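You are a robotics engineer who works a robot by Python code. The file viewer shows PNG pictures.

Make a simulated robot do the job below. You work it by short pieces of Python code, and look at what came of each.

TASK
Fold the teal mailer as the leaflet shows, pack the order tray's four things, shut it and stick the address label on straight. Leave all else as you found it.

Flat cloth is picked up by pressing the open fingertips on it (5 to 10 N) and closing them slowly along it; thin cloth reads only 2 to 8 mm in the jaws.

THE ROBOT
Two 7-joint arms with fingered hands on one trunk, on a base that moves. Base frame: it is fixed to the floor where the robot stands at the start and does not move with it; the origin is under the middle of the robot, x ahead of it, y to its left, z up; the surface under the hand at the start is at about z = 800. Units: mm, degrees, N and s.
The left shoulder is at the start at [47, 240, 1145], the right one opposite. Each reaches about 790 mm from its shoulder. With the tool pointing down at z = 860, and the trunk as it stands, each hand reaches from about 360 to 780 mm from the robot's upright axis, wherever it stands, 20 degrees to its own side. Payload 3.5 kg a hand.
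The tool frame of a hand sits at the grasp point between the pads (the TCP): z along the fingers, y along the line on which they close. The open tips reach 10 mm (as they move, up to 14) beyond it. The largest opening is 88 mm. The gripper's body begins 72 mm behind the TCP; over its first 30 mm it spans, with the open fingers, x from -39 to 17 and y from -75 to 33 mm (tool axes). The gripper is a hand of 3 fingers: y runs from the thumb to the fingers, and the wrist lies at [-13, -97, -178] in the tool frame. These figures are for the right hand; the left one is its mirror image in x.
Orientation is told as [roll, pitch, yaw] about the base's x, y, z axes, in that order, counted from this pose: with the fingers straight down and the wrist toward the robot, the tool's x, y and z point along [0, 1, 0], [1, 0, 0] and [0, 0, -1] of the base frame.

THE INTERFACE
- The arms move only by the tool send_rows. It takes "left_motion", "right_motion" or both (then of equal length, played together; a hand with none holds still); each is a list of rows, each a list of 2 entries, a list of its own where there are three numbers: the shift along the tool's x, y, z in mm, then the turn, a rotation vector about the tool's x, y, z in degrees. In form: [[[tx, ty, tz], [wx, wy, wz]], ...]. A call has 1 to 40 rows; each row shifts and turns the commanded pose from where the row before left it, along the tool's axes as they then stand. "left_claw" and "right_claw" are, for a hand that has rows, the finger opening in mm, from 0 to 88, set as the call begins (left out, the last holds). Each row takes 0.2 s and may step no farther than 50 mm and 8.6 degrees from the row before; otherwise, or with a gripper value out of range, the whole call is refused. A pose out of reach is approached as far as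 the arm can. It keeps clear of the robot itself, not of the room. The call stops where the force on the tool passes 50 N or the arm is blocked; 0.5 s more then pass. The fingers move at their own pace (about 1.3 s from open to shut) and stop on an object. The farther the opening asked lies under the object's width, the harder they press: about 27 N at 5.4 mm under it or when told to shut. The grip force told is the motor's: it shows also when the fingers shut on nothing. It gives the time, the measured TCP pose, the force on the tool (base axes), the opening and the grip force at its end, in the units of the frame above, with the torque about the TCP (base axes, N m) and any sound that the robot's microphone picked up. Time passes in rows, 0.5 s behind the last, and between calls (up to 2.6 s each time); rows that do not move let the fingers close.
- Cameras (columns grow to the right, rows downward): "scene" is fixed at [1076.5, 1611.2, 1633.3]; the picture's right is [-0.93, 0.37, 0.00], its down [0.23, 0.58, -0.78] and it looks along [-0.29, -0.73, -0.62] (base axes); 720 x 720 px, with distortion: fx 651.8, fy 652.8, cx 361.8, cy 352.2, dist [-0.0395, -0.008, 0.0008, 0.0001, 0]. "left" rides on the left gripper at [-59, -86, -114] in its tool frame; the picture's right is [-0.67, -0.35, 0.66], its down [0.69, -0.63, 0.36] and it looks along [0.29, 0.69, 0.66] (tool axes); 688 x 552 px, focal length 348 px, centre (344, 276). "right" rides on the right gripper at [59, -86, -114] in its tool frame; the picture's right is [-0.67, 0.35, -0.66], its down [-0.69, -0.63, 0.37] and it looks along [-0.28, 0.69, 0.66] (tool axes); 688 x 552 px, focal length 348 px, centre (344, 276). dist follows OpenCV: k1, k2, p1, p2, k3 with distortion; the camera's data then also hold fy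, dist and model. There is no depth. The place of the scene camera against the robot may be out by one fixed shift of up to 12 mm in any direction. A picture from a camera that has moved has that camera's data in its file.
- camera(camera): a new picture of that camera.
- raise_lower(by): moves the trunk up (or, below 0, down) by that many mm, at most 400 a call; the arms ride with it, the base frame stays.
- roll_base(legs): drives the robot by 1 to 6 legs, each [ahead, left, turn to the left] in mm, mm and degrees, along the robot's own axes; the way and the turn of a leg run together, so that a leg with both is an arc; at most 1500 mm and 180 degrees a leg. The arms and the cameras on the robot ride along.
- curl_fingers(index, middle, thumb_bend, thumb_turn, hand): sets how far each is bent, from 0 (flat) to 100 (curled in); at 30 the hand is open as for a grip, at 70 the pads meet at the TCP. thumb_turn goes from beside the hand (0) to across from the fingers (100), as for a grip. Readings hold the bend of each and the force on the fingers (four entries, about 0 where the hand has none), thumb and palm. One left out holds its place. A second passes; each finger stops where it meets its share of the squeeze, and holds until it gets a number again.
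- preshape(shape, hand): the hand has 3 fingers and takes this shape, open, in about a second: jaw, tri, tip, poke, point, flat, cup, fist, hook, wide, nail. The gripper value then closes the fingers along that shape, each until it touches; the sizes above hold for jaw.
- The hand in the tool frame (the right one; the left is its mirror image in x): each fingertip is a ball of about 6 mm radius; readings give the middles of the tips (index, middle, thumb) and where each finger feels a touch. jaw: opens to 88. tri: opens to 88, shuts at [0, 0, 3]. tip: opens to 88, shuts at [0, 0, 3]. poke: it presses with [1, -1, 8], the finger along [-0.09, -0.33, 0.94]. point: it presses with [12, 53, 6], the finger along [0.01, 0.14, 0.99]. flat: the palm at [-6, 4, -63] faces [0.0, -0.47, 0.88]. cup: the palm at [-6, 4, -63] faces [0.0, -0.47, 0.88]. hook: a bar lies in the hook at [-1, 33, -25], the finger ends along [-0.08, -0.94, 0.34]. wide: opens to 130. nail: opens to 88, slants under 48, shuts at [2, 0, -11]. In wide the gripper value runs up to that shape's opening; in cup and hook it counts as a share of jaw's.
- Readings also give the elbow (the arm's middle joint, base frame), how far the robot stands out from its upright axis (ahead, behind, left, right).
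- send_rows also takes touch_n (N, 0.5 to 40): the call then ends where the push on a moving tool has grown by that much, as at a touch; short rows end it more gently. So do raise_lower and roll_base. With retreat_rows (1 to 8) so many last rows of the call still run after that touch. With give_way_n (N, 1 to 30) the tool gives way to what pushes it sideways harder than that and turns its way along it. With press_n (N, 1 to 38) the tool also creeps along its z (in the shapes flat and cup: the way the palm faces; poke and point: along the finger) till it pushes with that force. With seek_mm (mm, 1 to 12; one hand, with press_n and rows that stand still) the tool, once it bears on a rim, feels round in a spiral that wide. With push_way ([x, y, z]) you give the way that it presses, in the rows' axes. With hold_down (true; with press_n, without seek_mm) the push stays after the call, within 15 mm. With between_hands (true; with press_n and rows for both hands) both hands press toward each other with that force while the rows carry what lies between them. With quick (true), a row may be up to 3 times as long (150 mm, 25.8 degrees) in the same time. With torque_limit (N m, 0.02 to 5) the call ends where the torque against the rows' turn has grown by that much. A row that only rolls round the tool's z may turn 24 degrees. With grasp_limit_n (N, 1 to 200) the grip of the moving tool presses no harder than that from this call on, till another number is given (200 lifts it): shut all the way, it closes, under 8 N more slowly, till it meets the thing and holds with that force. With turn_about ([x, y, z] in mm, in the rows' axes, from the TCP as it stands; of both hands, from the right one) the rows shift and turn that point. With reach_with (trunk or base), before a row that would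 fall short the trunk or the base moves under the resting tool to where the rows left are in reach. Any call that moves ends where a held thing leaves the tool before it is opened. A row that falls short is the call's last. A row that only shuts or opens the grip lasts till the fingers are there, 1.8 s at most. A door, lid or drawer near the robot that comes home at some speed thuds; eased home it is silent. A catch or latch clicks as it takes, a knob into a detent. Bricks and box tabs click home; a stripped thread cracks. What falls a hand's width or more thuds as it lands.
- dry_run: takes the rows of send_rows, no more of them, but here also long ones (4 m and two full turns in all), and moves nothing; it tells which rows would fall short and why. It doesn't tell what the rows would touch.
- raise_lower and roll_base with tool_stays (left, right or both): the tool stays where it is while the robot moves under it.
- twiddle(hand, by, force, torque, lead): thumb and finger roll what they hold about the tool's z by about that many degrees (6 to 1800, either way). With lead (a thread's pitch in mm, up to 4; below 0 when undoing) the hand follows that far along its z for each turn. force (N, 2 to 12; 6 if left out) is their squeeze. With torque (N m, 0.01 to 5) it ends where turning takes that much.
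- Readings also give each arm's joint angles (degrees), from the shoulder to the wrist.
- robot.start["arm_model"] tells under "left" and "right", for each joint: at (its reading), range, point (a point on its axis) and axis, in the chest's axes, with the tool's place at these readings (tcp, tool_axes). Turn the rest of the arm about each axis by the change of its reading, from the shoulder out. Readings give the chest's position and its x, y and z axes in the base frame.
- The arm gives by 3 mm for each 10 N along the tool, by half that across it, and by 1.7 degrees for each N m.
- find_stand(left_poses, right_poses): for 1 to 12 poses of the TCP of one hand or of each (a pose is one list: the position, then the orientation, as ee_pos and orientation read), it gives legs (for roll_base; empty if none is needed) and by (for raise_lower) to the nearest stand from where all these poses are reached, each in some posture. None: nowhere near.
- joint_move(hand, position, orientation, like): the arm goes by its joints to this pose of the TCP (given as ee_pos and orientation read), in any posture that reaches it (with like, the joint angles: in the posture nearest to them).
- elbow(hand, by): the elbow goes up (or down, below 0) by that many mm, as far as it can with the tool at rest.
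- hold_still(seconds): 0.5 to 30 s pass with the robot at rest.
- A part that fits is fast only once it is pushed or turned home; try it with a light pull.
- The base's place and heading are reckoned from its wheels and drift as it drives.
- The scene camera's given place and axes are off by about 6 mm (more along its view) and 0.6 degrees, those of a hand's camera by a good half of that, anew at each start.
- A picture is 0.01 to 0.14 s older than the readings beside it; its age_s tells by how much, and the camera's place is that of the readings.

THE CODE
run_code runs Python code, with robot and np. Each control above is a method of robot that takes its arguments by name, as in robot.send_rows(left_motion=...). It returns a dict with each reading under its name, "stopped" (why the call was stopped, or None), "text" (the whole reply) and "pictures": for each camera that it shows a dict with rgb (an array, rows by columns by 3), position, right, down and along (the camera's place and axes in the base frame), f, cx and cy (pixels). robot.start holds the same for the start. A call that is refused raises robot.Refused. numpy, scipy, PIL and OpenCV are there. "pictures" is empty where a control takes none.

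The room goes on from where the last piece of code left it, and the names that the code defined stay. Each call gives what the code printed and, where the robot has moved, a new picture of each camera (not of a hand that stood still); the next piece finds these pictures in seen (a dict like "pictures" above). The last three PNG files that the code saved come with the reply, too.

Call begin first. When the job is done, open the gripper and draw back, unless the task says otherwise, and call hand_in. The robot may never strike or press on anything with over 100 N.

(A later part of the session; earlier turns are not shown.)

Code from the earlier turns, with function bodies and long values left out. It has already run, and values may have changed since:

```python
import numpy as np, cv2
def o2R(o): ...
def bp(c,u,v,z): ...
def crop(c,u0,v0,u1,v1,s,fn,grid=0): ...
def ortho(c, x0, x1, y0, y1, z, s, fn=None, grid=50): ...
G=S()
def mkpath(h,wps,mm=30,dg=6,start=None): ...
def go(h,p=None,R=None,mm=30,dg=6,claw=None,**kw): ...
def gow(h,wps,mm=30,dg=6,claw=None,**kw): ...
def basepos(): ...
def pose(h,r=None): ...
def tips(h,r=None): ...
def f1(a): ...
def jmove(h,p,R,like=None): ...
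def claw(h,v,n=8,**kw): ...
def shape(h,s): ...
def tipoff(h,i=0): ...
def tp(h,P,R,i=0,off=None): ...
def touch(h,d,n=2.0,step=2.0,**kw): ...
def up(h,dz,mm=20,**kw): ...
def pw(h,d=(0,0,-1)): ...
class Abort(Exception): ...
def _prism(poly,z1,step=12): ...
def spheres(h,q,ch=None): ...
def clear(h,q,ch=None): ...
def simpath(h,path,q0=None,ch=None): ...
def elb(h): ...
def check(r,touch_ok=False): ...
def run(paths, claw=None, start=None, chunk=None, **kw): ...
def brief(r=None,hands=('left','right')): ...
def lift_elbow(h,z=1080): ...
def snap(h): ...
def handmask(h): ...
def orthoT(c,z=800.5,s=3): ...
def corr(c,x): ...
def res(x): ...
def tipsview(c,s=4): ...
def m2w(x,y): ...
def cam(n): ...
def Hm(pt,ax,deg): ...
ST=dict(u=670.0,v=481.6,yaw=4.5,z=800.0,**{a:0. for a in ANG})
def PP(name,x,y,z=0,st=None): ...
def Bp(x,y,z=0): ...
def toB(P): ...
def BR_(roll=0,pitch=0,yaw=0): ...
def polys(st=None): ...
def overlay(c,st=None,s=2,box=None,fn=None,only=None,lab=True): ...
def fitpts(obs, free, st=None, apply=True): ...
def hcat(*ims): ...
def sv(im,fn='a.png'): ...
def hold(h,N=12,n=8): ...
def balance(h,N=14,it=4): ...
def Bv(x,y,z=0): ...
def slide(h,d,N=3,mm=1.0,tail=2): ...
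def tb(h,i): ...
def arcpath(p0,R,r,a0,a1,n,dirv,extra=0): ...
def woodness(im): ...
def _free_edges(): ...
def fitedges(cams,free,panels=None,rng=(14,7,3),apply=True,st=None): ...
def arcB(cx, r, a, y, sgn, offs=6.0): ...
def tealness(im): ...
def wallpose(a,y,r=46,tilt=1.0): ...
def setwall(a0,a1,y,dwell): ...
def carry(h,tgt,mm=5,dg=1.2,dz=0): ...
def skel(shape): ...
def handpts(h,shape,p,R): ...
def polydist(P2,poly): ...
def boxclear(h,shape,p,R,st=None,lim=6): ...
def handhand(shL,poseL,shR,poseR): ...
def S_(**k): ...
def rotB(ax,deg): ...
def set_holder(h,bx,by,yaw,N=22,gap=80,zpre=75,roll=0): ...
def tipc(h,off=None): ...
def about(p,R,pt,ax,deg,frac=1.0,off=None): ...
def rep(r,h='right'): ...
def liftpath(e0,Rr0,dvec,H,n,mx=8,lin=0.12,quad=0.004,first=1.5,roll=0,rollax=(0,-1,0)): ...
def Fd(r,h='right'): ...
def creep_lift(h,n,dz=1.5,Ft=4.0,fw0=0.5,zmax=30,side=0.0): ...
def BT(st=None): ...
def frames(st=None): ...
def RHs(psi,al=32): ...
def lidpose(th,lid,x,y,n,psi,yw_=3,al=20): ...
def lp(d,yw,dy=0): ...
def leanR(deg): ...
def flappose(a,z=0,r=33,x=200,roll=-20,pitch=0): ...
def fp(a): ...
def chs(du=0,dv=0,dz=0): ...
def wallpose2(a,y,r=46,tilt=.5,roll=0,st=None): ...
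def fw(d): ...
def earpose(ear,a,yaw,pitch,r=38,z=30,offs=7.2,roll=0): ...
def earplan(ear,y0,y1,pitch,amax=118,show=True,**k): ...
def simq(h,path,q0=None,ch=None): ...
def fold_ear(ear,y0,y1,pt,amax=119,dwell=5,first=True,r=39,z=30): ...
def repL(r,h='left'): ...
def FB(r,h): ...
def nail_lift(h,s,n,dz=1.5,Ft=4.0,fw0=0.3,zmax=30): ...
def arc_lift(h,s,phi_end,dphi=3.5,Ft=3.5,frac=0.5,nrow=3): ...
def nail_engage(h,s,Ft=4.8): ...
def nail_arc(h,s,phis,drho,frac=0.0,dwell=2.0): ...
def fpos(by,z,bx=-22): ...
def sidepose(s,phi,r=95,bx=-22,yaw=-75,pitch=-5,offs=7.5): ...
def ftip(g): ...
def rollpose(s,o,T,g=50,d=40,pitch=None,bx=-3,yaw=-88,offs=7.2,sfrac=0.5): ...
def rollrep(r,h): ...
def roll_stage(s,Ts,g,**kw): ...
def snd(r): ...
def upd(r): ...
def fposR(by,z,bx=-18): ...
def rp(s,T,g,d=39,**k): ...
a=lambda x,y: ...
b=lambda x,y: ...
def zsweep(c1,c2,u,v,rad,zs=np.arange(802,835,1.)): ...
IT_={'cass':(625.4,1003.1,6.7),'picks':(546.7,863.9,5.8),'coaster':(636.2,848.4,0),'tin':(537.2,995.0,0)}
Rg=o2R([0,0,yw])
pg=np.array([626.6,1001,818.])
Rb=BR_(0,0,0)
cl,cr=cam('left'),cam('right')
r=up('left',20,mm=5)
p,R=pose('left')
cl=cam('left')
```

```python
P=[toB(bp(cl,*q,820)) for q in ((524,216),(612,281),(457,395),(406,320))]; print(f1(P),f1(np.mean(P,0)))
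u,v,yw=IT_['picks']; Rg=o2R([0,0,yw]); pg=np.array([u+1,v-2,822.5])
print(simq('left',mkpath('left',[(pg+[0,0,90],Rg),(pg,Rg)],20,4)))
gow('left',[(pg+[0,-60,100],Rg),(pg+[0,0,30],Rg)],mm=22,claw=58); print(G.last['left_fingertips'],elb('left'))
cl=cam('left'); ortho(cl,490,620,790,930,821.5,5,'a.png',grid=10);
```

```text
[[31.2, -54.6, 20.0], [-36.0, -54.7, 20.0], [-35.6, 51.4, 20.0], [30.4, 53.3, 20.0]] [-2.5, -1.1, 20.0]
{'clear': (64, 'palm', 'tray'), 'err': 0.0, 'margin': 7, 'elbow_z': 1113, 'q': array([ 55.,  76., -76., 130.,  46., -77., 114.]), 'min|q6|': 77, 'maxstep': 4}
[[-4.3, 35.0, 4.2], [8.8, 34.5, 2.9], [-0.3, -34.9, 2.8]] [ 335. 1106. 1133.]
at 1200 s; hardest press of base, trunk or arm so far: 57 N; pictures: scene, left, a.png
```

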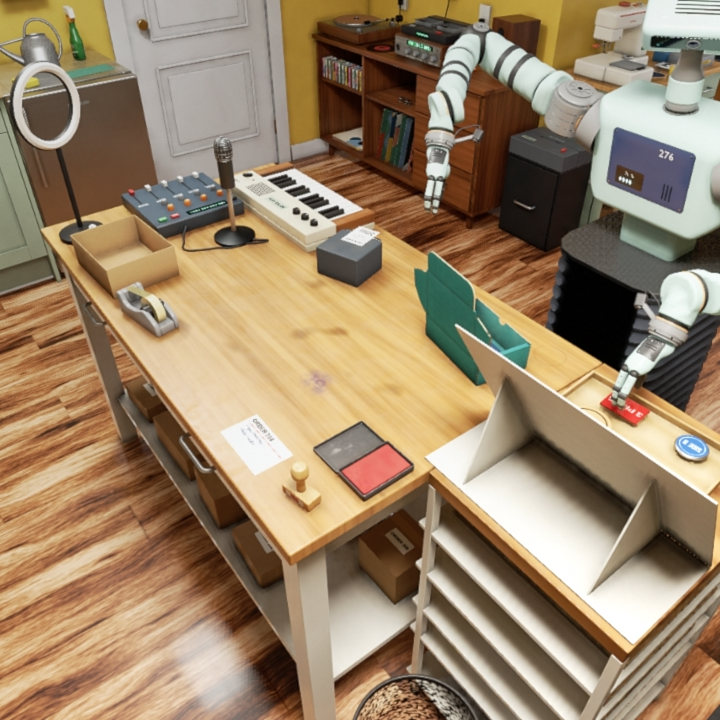

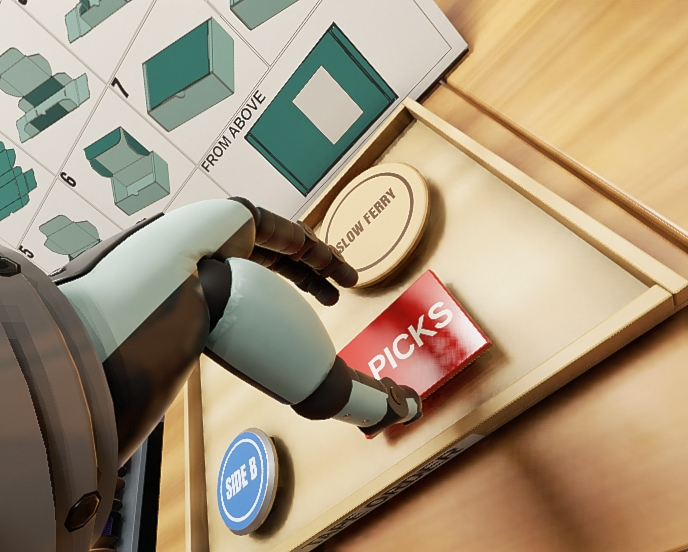

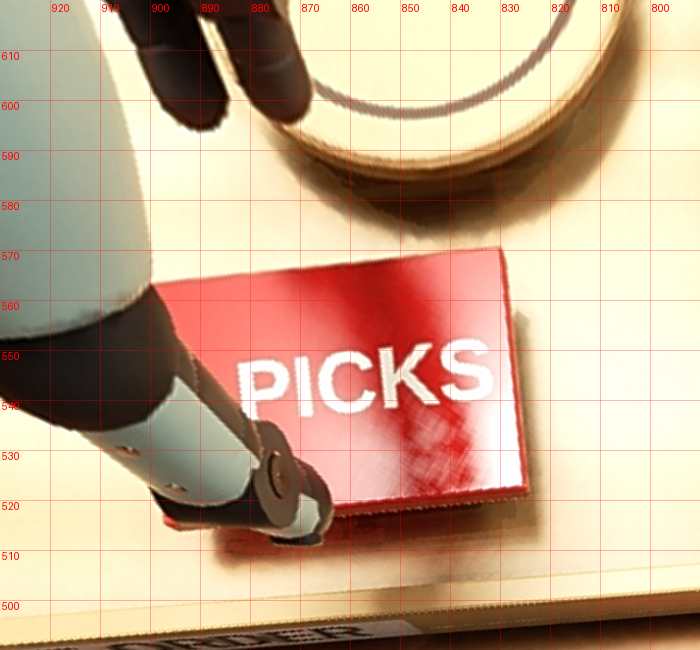

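```python
pg=np.array([545,862,822.])
go('left',pg+[0,0,14],Rg,mm=8); r=go('left',pg,Rg,mm=2,touch_n=2); print(r['stopped'],f1(pose('left')[0]))
if not r['stopped']:
    r=claw('left',0,7,grasp_limit_n=8); brief(r,['left'])
    r=up('left',12,mm=3); brief(r,['left'])
```

```text
stopped in row 6 (left hand): the force on the tool changed by as much as was asked; the commanded pose now lies on the row's line, as far along as the tool got [545.3, 861.7, 829.1]
at 1202 s; hardest press of base, trunk or arm so far: 57 N; pictures: scene, left
```

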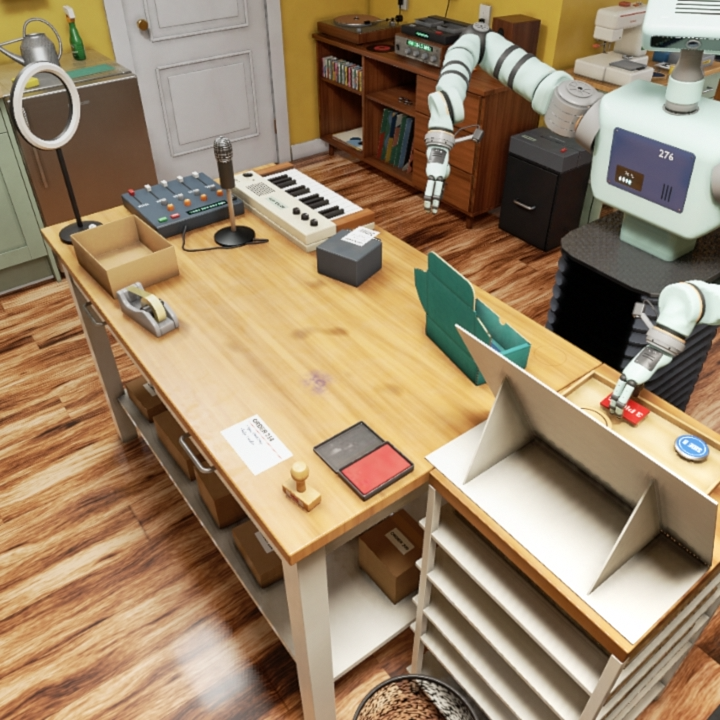

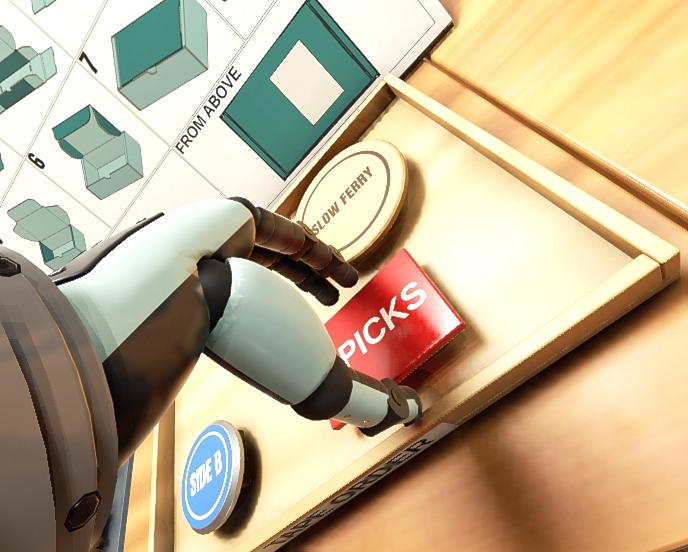

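```python
brief(hands=['left'])
up('left',4,mm=2); claw('left',55,3)
pg=np.array([547.3,862,822.]); go('left',pg+[0,0,11],Rg,mm=3)
r=go('left',pg,Rg,mm=1.5,touch_n=2); print(r['stopped']); brief(r,['left'])
```

```text
t=1202.0 STOP stopped in row 6 (left hand): the force on the tool changed by as much as was asked; the comman
 L p=[545.3, 861.7, 829.1] o=[-0.3, 0.1, 5.8] F=[0.7, 0.1, 1.4] gap=57.9 ff=[0.1, 0.1, 1.1, 0.1] tips=[[580.6, 860.9, 824.9], [578.7, 873.9, 826.1], [509.7, 858.3, 825.8]] elb=[ 333. 1104. 1122.]
 left_touch: [None, None, [-3.3, -39.8, 8.7]]
None
t=1206.0
 L p=[546.9, 861.0, 822.7] o=[0.1, 0.0, 5.8] F=[0.2, -0.5, 0.4] gap=55.1 ff=[0.1, 0.0, 0.0, 0.1] tips=[[580.0, 859.0, 818.6], [579.8, 873.3, 819.6], [513.9, 857.0, 819.3]] elb=[ 335. 1103. 1112.]
at 1206 s; hardest press of base, trunk or arm so far: 57 N; pictures: scene, left
```

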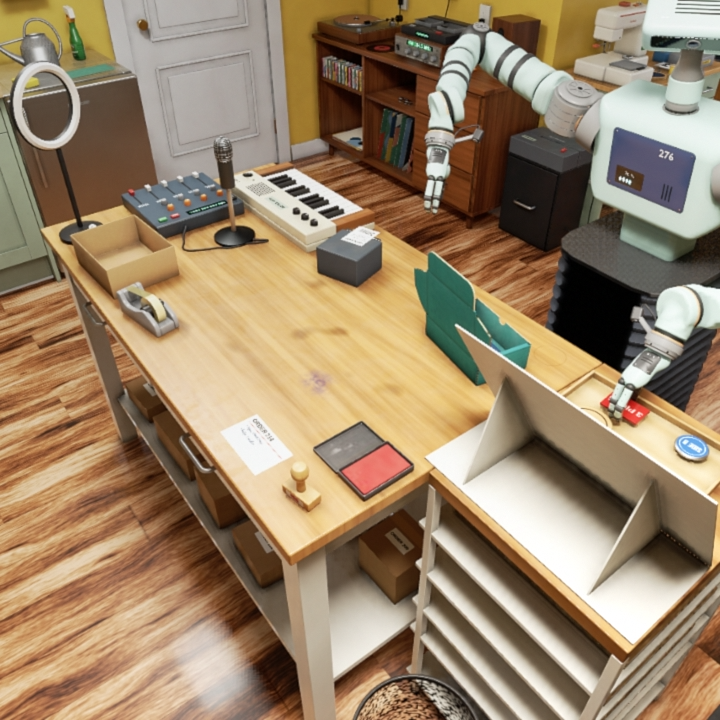

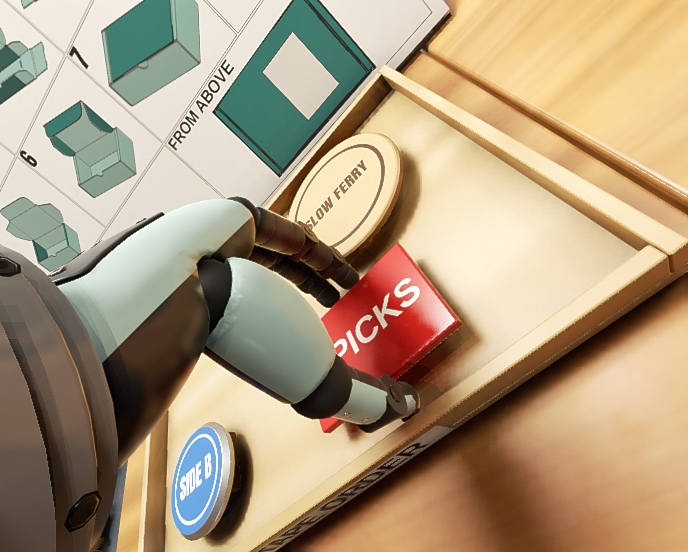

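```python
up('left',-1.6,mm=1)
r=claw('left',0,7,grasp_limit_n=8); brief(r,['left'])
r=up('left',14,mm=3); r=upd(robot.hold_still(seconds=0.6)); brief(r,['left'])
```

```text
t=1208.4
 L p=[547.6, 861.4, 820.8] o=[0.1, 0.0, 5.8] F=[-1.0, -0.6, -0.1] gap=44.9 ff=[4.5, 3.5, 8.1, 0.1] tips=[[576.2, 859.5, 817.3], [574.7, 873.5, 817.1], [517.3, 858.8, 818.6]] elb=[ 336. 1104. 1111.]
 left_mean force: [-0.11, -0.13, -0.17]
 left_touch: [[-5.1, 23.6, 3.2], [9.3, 24.0, 3.0], [-0.1, -25.7, 2.1]]
 right_mean force: [0.12, -0.07, 0.16]
t=1210.5
 L p=[548.0, 861.4, 833.7] o=[0.1, 0.0, 5.8] F=[-0.0, 0.3, -0.8] gap=44.8 ff=[4.5, 3.4, 8.1, 0.0] tips=[[576.6, 859.5, 830.2], [575.1, 873.5, 830.0], [517.7, 858.8, 831.5]] elb=[ 337. 1107. 1120.]
 left_mean force: [-0.31, 0.01, -0.19]
 left_touch: [[-5.3, 24.1, 3.1], [10.0, 23.3, 2.6], [-0.4, -26.1, 2.0]]
 right_mean force: [-0.01, -0.04, 0.24]
at 1210 s; hardest press of base, trunk or arm so far: 57 N; pictures: scene, left
```

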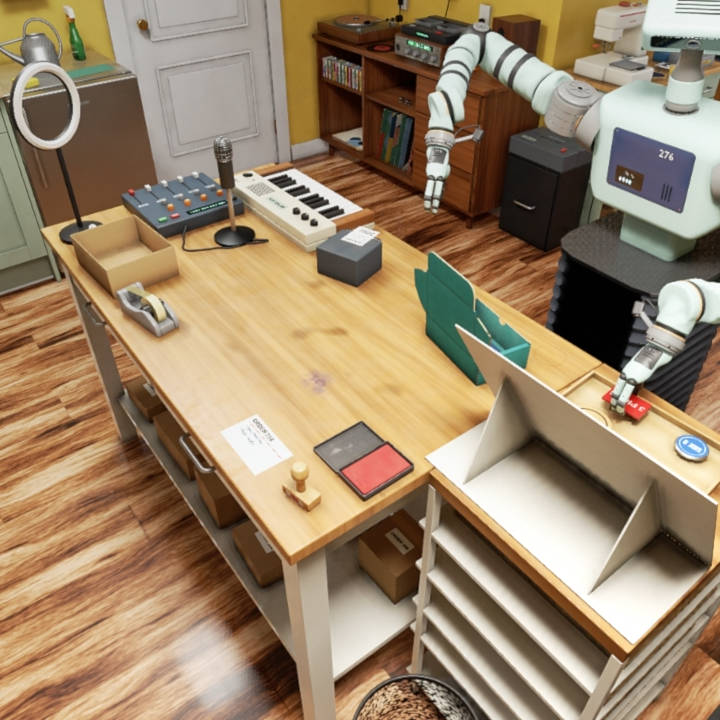

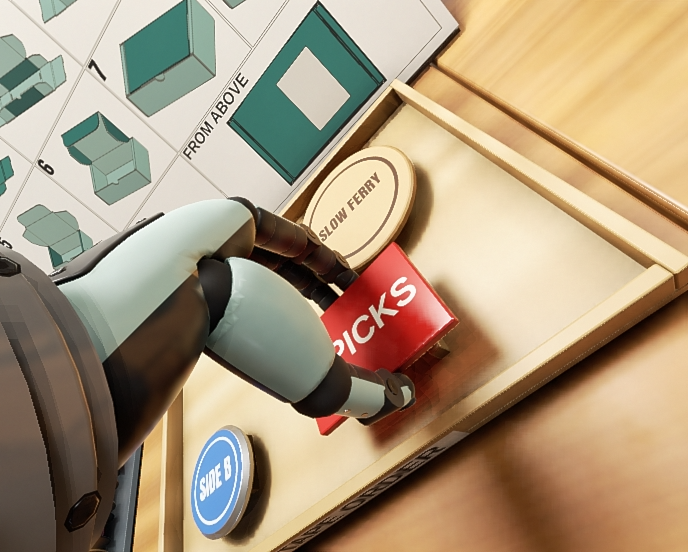

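```python
up('left',70,mm=15)
gow('left',[(Bp(-30,150,110),BR_(0,0,5)),(Bp(-10,0,100),Rb),(Bp(2,-1,45),Rb)],mm=20)
r=touch('left',[0,0,-20],n=1.5,step=1.5); print(r['stopped'],f1(toB(pose('left')[0])))
r=claw('left',58,5); print(r['left_finger forces'])
up('left',15,mm=5); p,R=pose('left'); gow('left',[(Bp(0,-1,90),R),(Bp(-25,40,120),R)],mm=15)
cl=cam('left'); overlay(cl,s=1.5,fn='a.png');
```

```text
stopped in row 13 (left hand): the force on the tool changed by as much as was asked; the commanded pose now lies on the row's line, as far along as the tool got [1.7, -0.6, 30.5]
[0.0, 0.0, 0.0, 0.1, 0.0, 0.0]
at 1226 s; hardest press of base, trunk or arm so far: 57 N; pictures: scene, left, a.png
```

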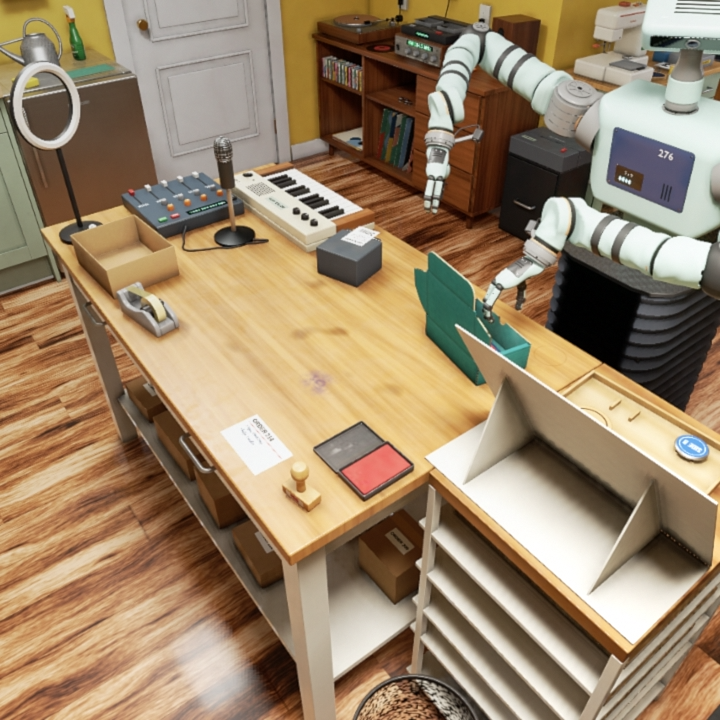

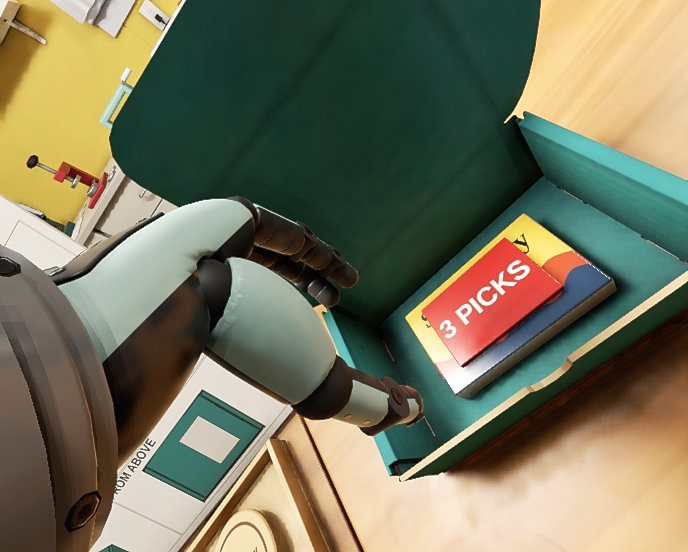

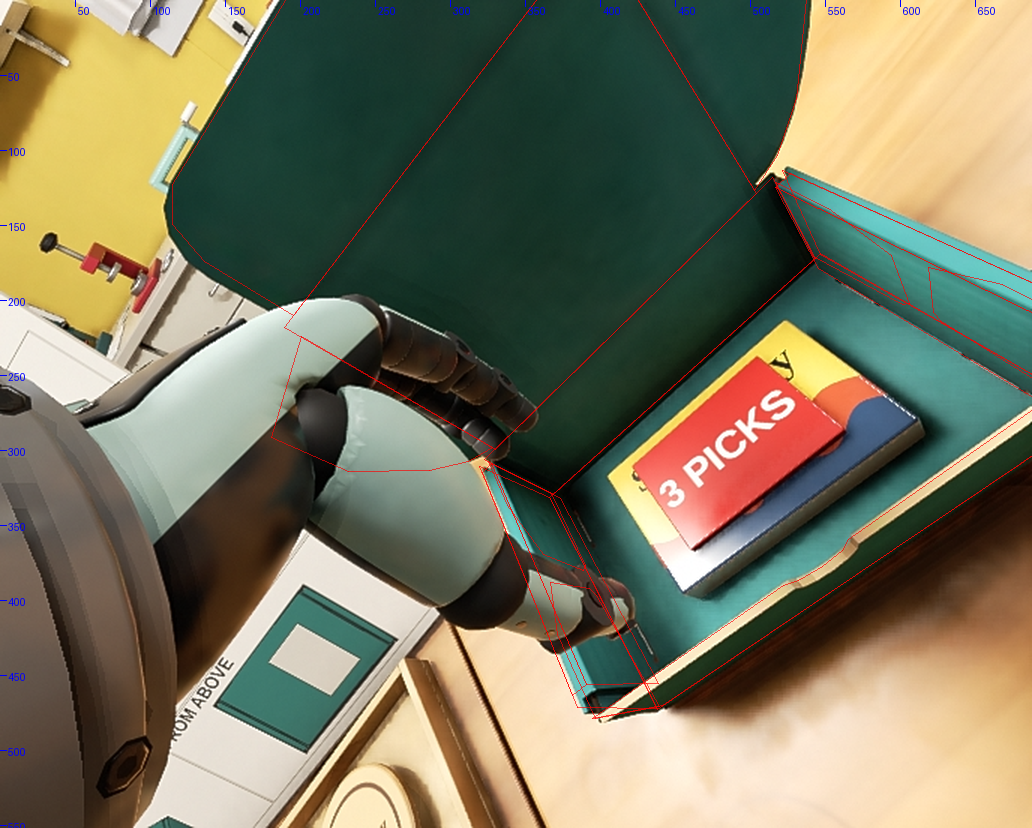

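```python
import inspect
print(ST)
print(pose('left'),pose('right'),basepos())
```

```text
{'u': 634.5, 'v': 562.5, 'yaw': -9.3, 'z': 800.0, 'F': 85, 'B': 87.0, 'eFL': 90, 'eFR': 90, 'eBL': 90, 'eBR': 90, 'oL': 90, 'sL': 90, 'iL': 90, 'oR': 90, 'sR': 90, 'iR': 90, 'lid': -3.8, 'dL': 0, 'dR': 0.0, 'tuck': 0.0, 'tilt': 0, 'lean': 0}
(array([616.21913109, 607.7252936 , 920.4       ]), array([[ 1.59881188e-01,  9.87134762e-01,  1.72287692e-03],
       [ 9.87136265e-01, -1.59880944e-01, -2.79045172e-04],
       [ 0.00000000e+00,  1.74532837e-03, -9.99998477e-01]])) (array([ 521.32482458,  298.85107876, 1000.3       ]), array([[-0.57500525,  0.81814847,  0.00142794],
       [ 0.81814972,  0.57500438,  0.00100357],
       [ 0.        ,  0.00174533, -0.99999848]])) [ 1.19821342e+02  6.04566966e+02 -3.00000000e-01]
at 1226 s; hardest press of base, trunk or arm so far: 57 N; pictures: none, as the robot has not moved
```

```python
c=cam('scene'); 
a=ortho(c,440,780,440,1120,821,2.0,'o1.png',grid=50)
cl=cam('left'); sv(cl['rgb'],'l.png') if True else None
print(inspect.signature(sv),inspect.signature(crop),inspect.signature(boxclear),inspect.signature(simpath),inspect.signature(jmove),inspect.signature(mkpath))
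print(elb('left'),elb('right'))
```

```text
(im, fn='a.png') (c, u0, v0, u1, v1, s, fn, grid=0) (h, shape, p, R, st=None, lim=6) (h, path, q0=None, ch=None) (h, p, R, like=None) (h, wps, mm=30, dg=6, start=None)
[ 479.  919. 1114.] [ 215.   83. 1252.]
at 1226 s; hardest press of base, trunk or arm so far: 57 N; pictures: o1.png, l.png
```

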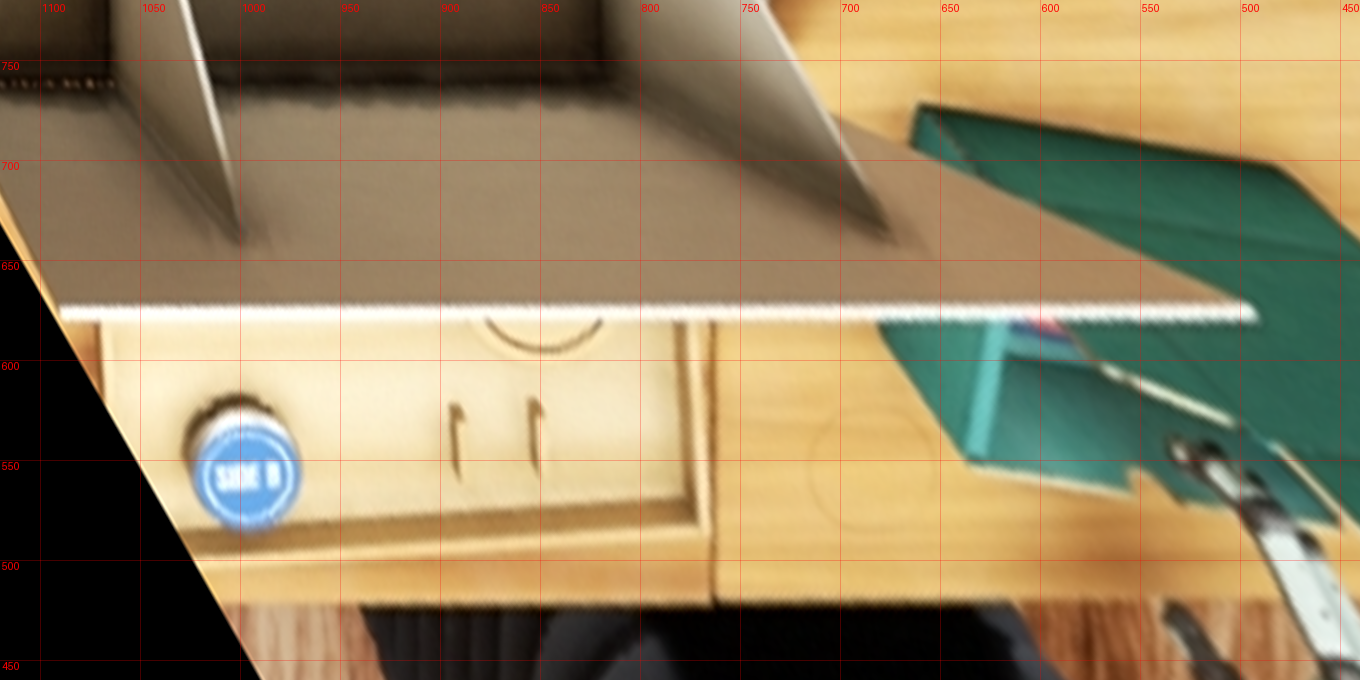

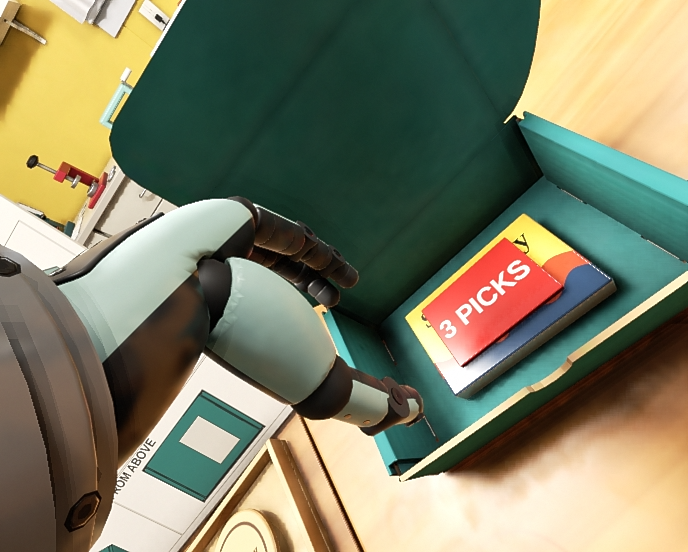

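```python
R=o2R([0,0,0])
print(R.round(2))
r=gow('left',[(np.array([575,615,940.]),pose('left')[1]),(np.array([570,800,940.]),R),(np.array([600,860,900.]),R)])
brief(r,('left',)); print(elb('left'))
cl=cam('left'); ortho(cl,470,730,750,1100,821,3,'o1.png',grid=20)
```

```text
[[ 0.  1.  0.]
 [ 1.  0.  0.]
 [ 0.  0. -1.]]
t=1230.9
 L p=[602.2, 858.5, 898.4] o=[-0.3, 0.0, 0.1] F=[-0.4, 1.5, -0.4] gap=58.9 ff=[0.0, 0.0, 0.1, 0.1] tips=[[637.2, 853.1, 894.2], [637.9, 868.2, 895.1], [566.2, 857.7, 895.9]] elb=[ 349. 1104. 1152.]
[ 349. 1104. 1152.]
at 1231 s; hardest press of base, trunk or arm so far: 57 N; pictures: scene, left, o1.png
```

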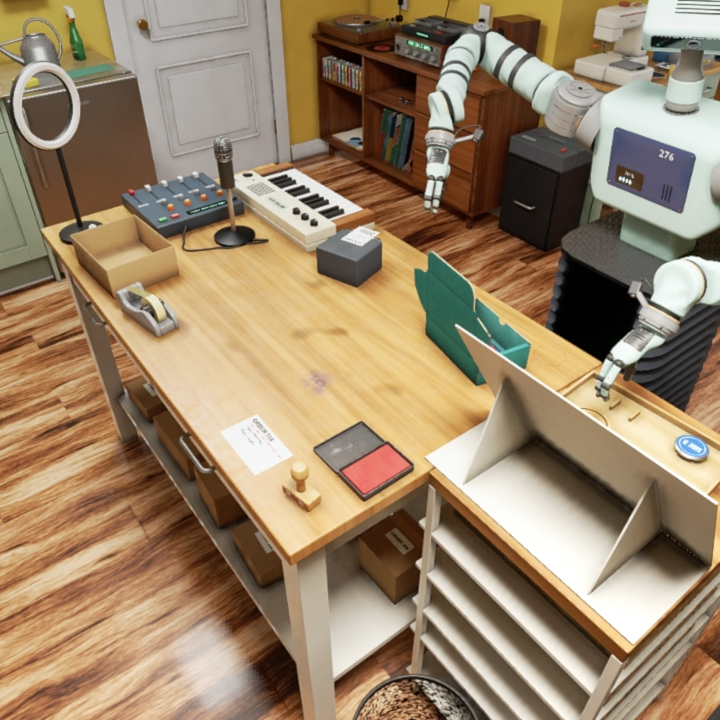

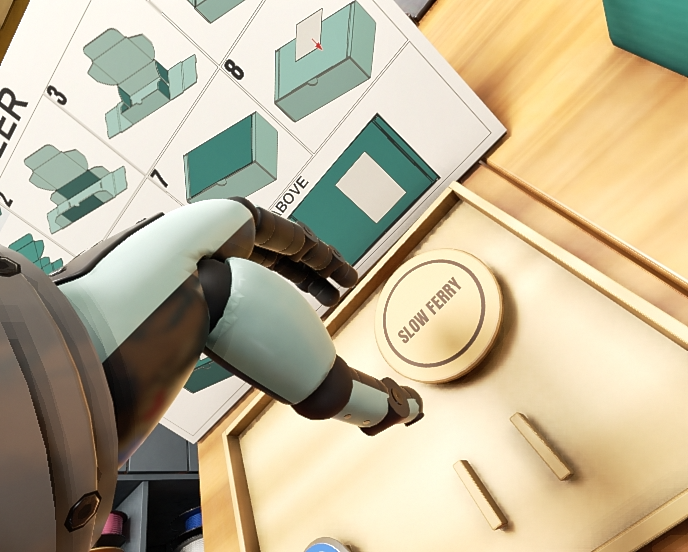

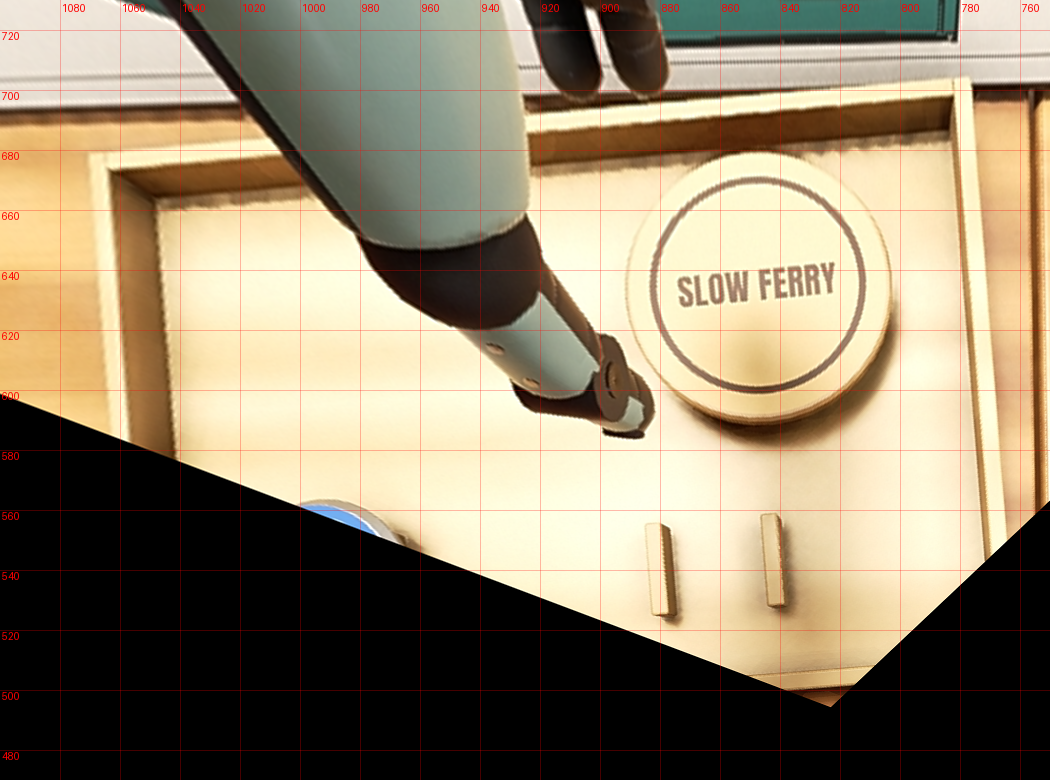

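```python
r=shape('left','wide')
R=o2R([0,0,-48])
r=go('left',np.array([635,847.5,865.]),R,claw=104,grasp_limit_n=8)
r=claw('left',104,5)
brief(r,('left',))
p,R=pose('left'); print(((tips('left')-p)@R).round(1))
cl=cam('left'); ortho(cl,560,720,760,940,821,5,'o1.png',grid=20)
```

```text
t=1235.5
 L p=[632.4, 849.1, 865.5] o=[-0.0, 0.1, -48.2] F=[-0.3, 0.3, 0.1] gap=102.0 ff=[0.1, 0.0, 0.1, 0.1] tips=[[666.3, 803.1, 867.9], [677.9, 810.8, 866.9], [593.7, 892.5, 868.5]] elb=[ 360. 1090. 1146.]
 left_mean force: [0.21, -0.07, -0.01]
 right_mean force: [0.48, 0.06, 0.04]
[[ -5.4  56.9  -2.5]
 [  8.4  58.9  -1.5]
 [  0.1 -58.2  -2.9]]
at 1236 s; hardest press of base, trunk or arm so far: 57 N; pictures: scene, left, o1.png
```

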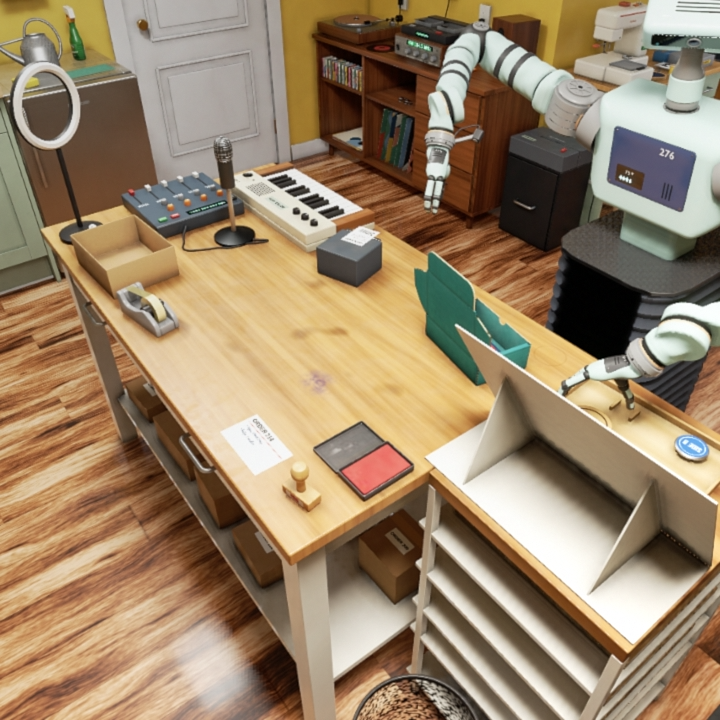

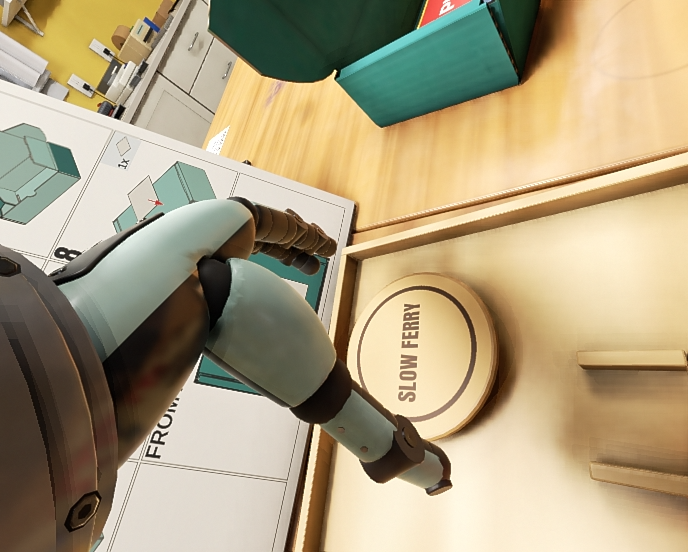

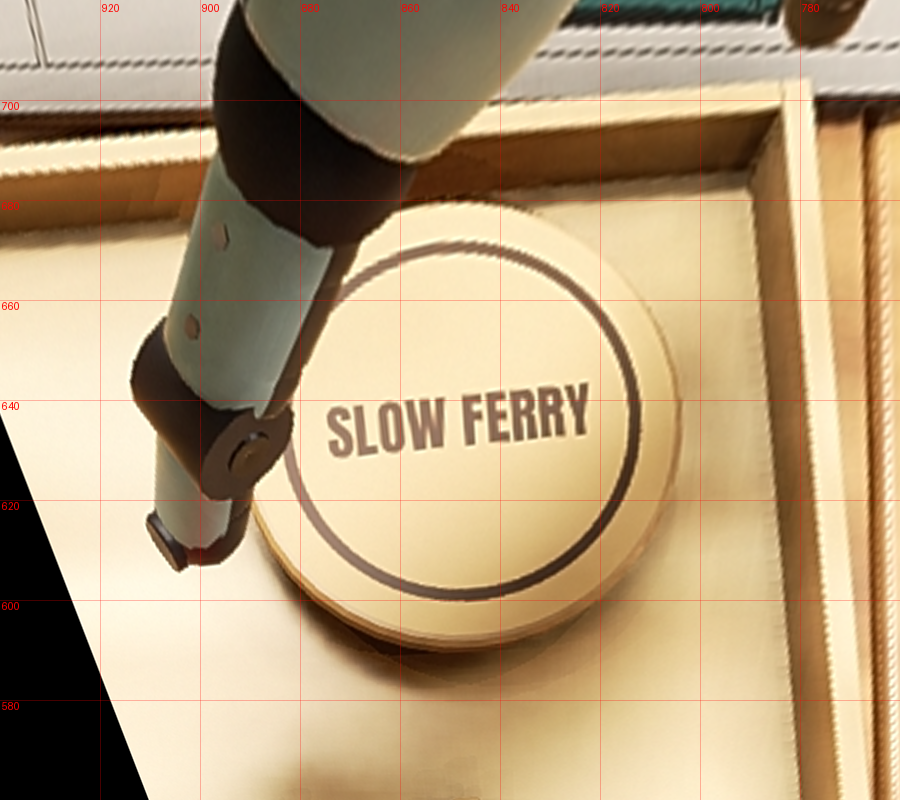

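```python
R=o2R([0,0,-48])
r=go('left',np.array([636,848,835.]),R,mm=10)
p,_=pose('left'); print(p)
r=go('left',np.array([636,848,820.0]),R,mm=3,touch_n=2)
brief(r,('left',))
cl=cam('left'); sv(cl['rgb'],'l.png')
```

```text
[636.06816894 848.06179873 834.6       ]
t=1238.1
 L p=[635.7, 847.9, 822.1] o=[0.0, 0.1, -47.6] F=[-0.1, 0.1, -0.1] gap=102.0 ff=[0.0, 0.0, 0.1, 0.1] tips=[[670.1, 802.3, 824.5], [681.6, 810.1, 823.5], [596.6, 891.0, 825.1]] elb=[ 367. 1084. 1119.]
at 1238 s; hardest press of base, trunk or arm so far: 57 N; pictures: scene, left, l.png
```

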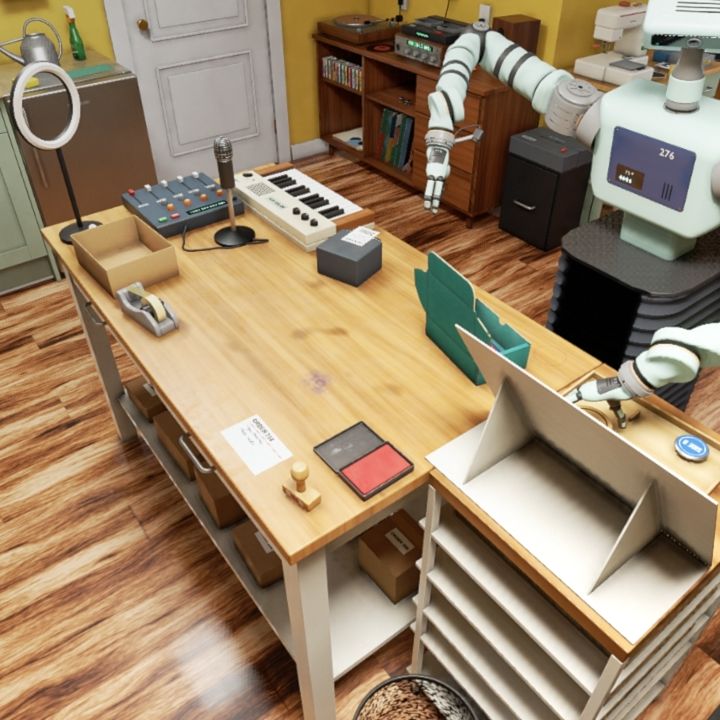

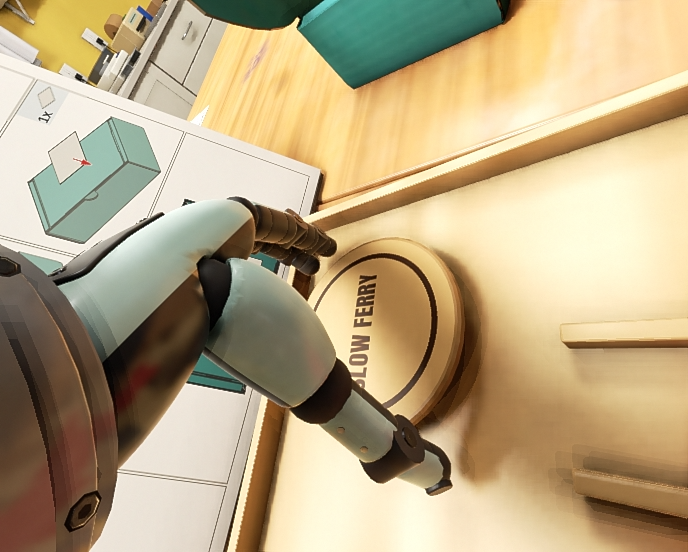

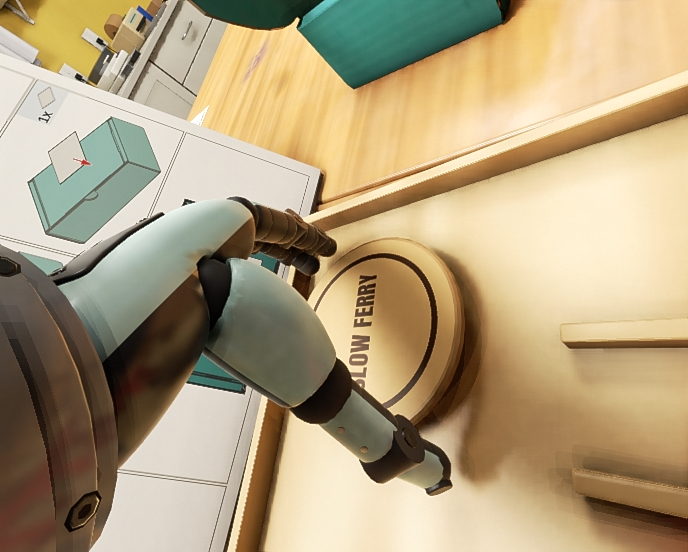

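```python
print(r['stopped'])
r=touch('left',[0,0,-3.0],2,1.5); brief(r,('left',))
r=claw('left',70,10,grasp_limit_n=8); brief(r,('left',))
print(r['text'][-900:])
```

```text
None
t=1238.8
 L p=[636.3, 847.2, 817.5] o=[0.0, 0.1, -47.6] F=[0.4, -0.5, 0.0] gap=102.0 ff=[0.0, 0.1, 0.0, 0.1] tips=[[670.7, 801.5, 819.9], [682.3, 809.3, 818.9], [597.2, 890.2, 820.5]] elb=[ 367. 1082. 1118.]
t=1241.6
 L p=[636.2, 847.9, 820.4] o=[-0.1, 0.1, -47.6] F=[0.2, -1.2, 3.5] gap=83.2 ff=[6.3, 2.6, 8.4, 0.0] tips=[[664.9, 809.6, 817.8], [673.9, 819.4, 817.4], [604.0, 884.3, 818.7]] elb=[ 369. 1085. 1113.]
 left_mean force: [-0.01, -0.46, 2.37]
 left_touch: [[-5.4, 44.6, 0.0], [9.0, 42.3, 2.5], [0.1, -43.8, 0.2]]
 right_mean force: [-0.04, 0.07, 0.15]
1113.0]
right_ee_pos: [422.8, 428.6, 999.7]
right_orientation: [0.0, -0.1, 50.6]
right_force: [0.6, -0.2, 0.7]
right_mean force: [-0.04, 0.07, 0.15]
right_torque: [0.0, -0.02, 0.01]
right_finger_gap: 60.5
right_gripper_force: 0.1
right_shape: jaw
right_bend: [42.0, 43.0, 42.0, 99.0]
right_finger forces: [0.0, 0.0, 0.0, 0.0, 0.1, 0.0]
right_fingertips: [[4.6, 36.5, 2.5], [-9.2, 36.1, 3.1], [0.2, -36.0, 2.7]]
right_joint angles: [90.8, 109.8, -89.6, 131.7, 106.6, -43.1, 17.1]
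right_elbow: [181.4, 136.7, 1252.0]
left joints allow a turn about the tool's z of: [230.0, 0.0]
trunk travel left (down, up): [-228.0, 226.0]
robot x, y, heading: [-46.1, 614.6, 15.2]
stands out: [572.0, 248.0, 548.0, 598.0]
chest position: [-36.7, 618.4, 1154.4]
chest axes: [[0.9567, 0.2575, -0.1355], [-0.2598, 0.9657, 0.0005], [0.131, 0.0347, 0.9908]]
hardest press of base, trunk or arm so far: 57 N
stops so far: 3
at 1242 s; hardest press of base, trunk or arm so far: 57 N; pictures: scene, left
```

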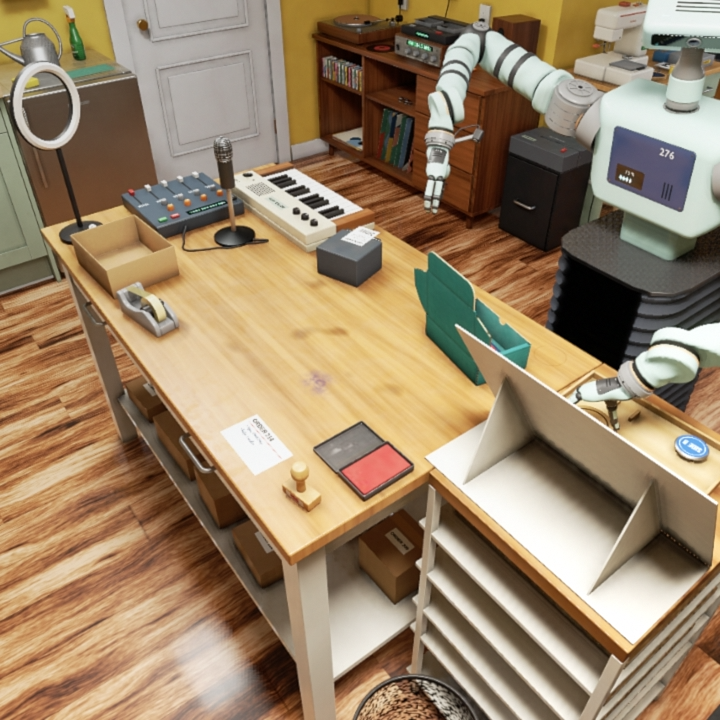

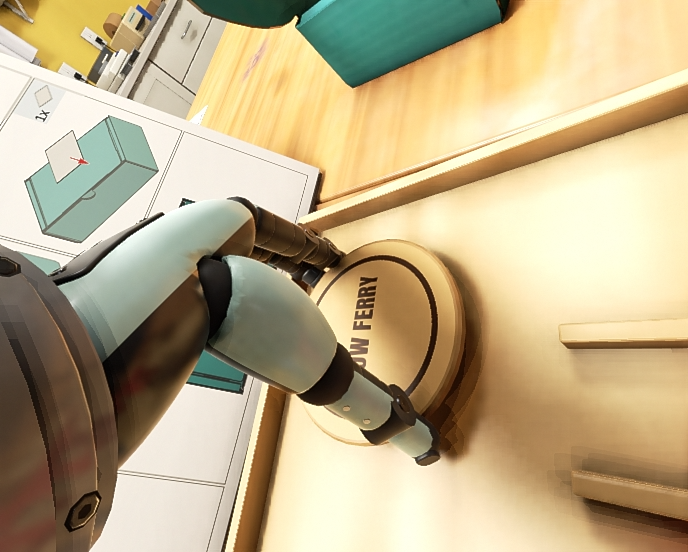

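```python
r=up('left',12,mm=3); brief(r,('left',))
r=up('left',35,mm=8); brief(r,('left',)); print(r.get('left_touch'))
```

```text
t=1243.3 STOP stopped in row 4 (left hand): the held thing left the tool; the commanded pose is now the measu
 L p=[636.0, 848.5, 830.7] o=[0.0, 0.1, -47.6] F=[-0.5, -0.6, 1.5] gap=72.1 ff=[0.9, 0.0, 1.1, 0.1] tips=[[657.2, 817.2, 826.3], [669.0, 824.6, 826.5], [614.6, 872.6, 826.7]] elb=[ 367. 1085. 1123.]
 R p=[522.0, 300.2, 999.7] o=[-0.1, -0.1, 35.1] F=[-0.7, 0.2, -0.3] gap=60.5 ff=[0.0, 0.0, 0.0, 0.0] tips=[[549.2, 325.0, 997.3], [556.8, 313.4, 996.7], [492.5, 279.7, 996.9]] elb=[ 211.   83. 1252.]
 left_touch: [[-5.1, 32.6, 5.5], None, [3.1, -34.9, 10.1]]
Traceback (most recent call last):
  File "code179", line 1, in <module>
    r=up('left',12,mm=3); brief(r,('left',))
  File "code21", line 4, in up
    p,R=pose(h); return go(h,p+[0,0,dz],R,mm=mm,**kw)
                        ~~^^^^^^^^^^^^^^^^^^^^^^^^^^^
Abort: stopped in row 4 (left hand): the held thing left the tool; the commanded pose is now the measured one
at 1243 s; hardest press of base, trunk or arm so far: 57 N; pictures: scene, left
```

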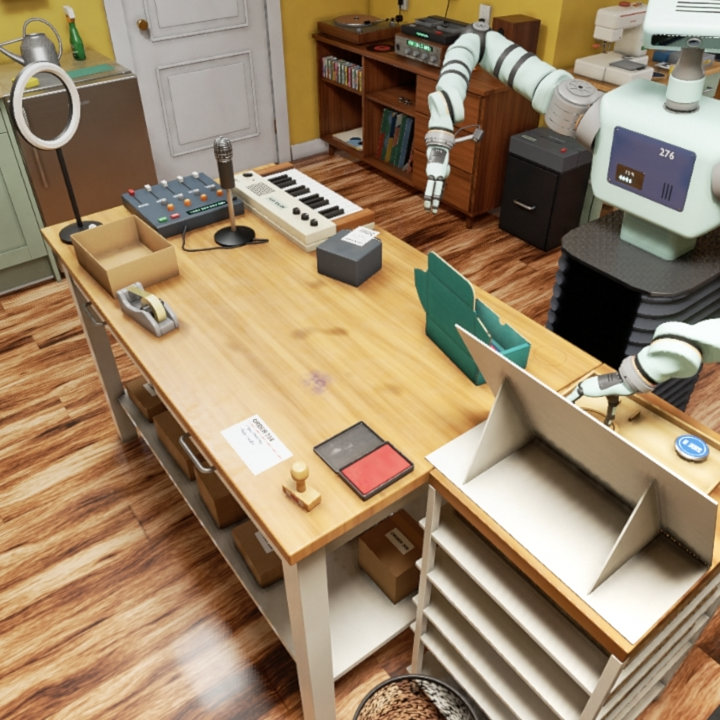

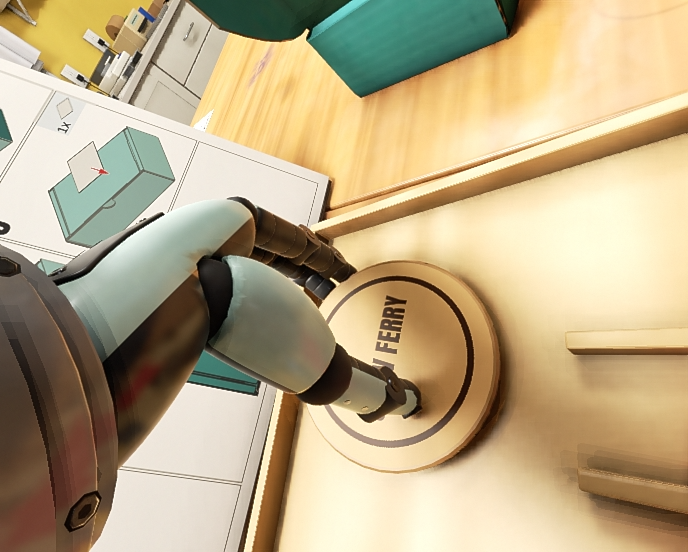

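```python
r=up('left',25,mm=6); brief(r,('left',))
r=go('left',np.array([630,850,868.]),o2R([0,0,-48]),claw=108)
r=claw('left',108,4)
cl=cam('left'); ortho(cl,550,710,770,950,821,5,'o1.png',grid=20)
crop(cl,300,230,560,490,3,'c1.png')
```

```text
t=1244.3 STOP stopped in row 3 (left hand): the held thing left the tool; the commanded pose is now the measu
 L p=[636.8, 847.6, 835.5] o=[0.0, 0.1, -47.6] F=[-0.9, 0.9, -0.2] gap=70.6 ff=[0.1, 0.1, 0.0, 0.0] tips=[[660.0, 813.3, 831.1], [671.2, 823.1, 831.4], [609.3, 877.8, 832.3]] elb=[ 364. 1086. 1125.]
 R p=[522.3, 300.4, 999.7] o=[-0.0, -0.1, 35.1] F=[0.0, -0.3, 0.2] gap=60.5 ff=[0.1, 0.0, 0.1, 0.0] tips=[[549.5, 325.1, 997.3], [557.1, 313.6, 996.7], [492.7, 279.8, 996.9]] elb=[ 211.   83. 1252.]
Traceback (most recent call last):
  File "code180", line 1, in <module>
    r=up('left',25,mm=6); brief(r,('left',))
  File "code21", line 4, in up
    p,R=pose(h); return go(h,p+[0,0,dz],R,mm=mm,**kw)
                        ~~^^^^^^^^^^^^^^^^^^^^^^^^^^^
Abort: stopped in row 3 (left hand): the held thing left the tool; the commanded pose is now the measured one
at 1244 s; hardest press of base, trunk or arm so far: 57 N; pictures: scene, left
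```

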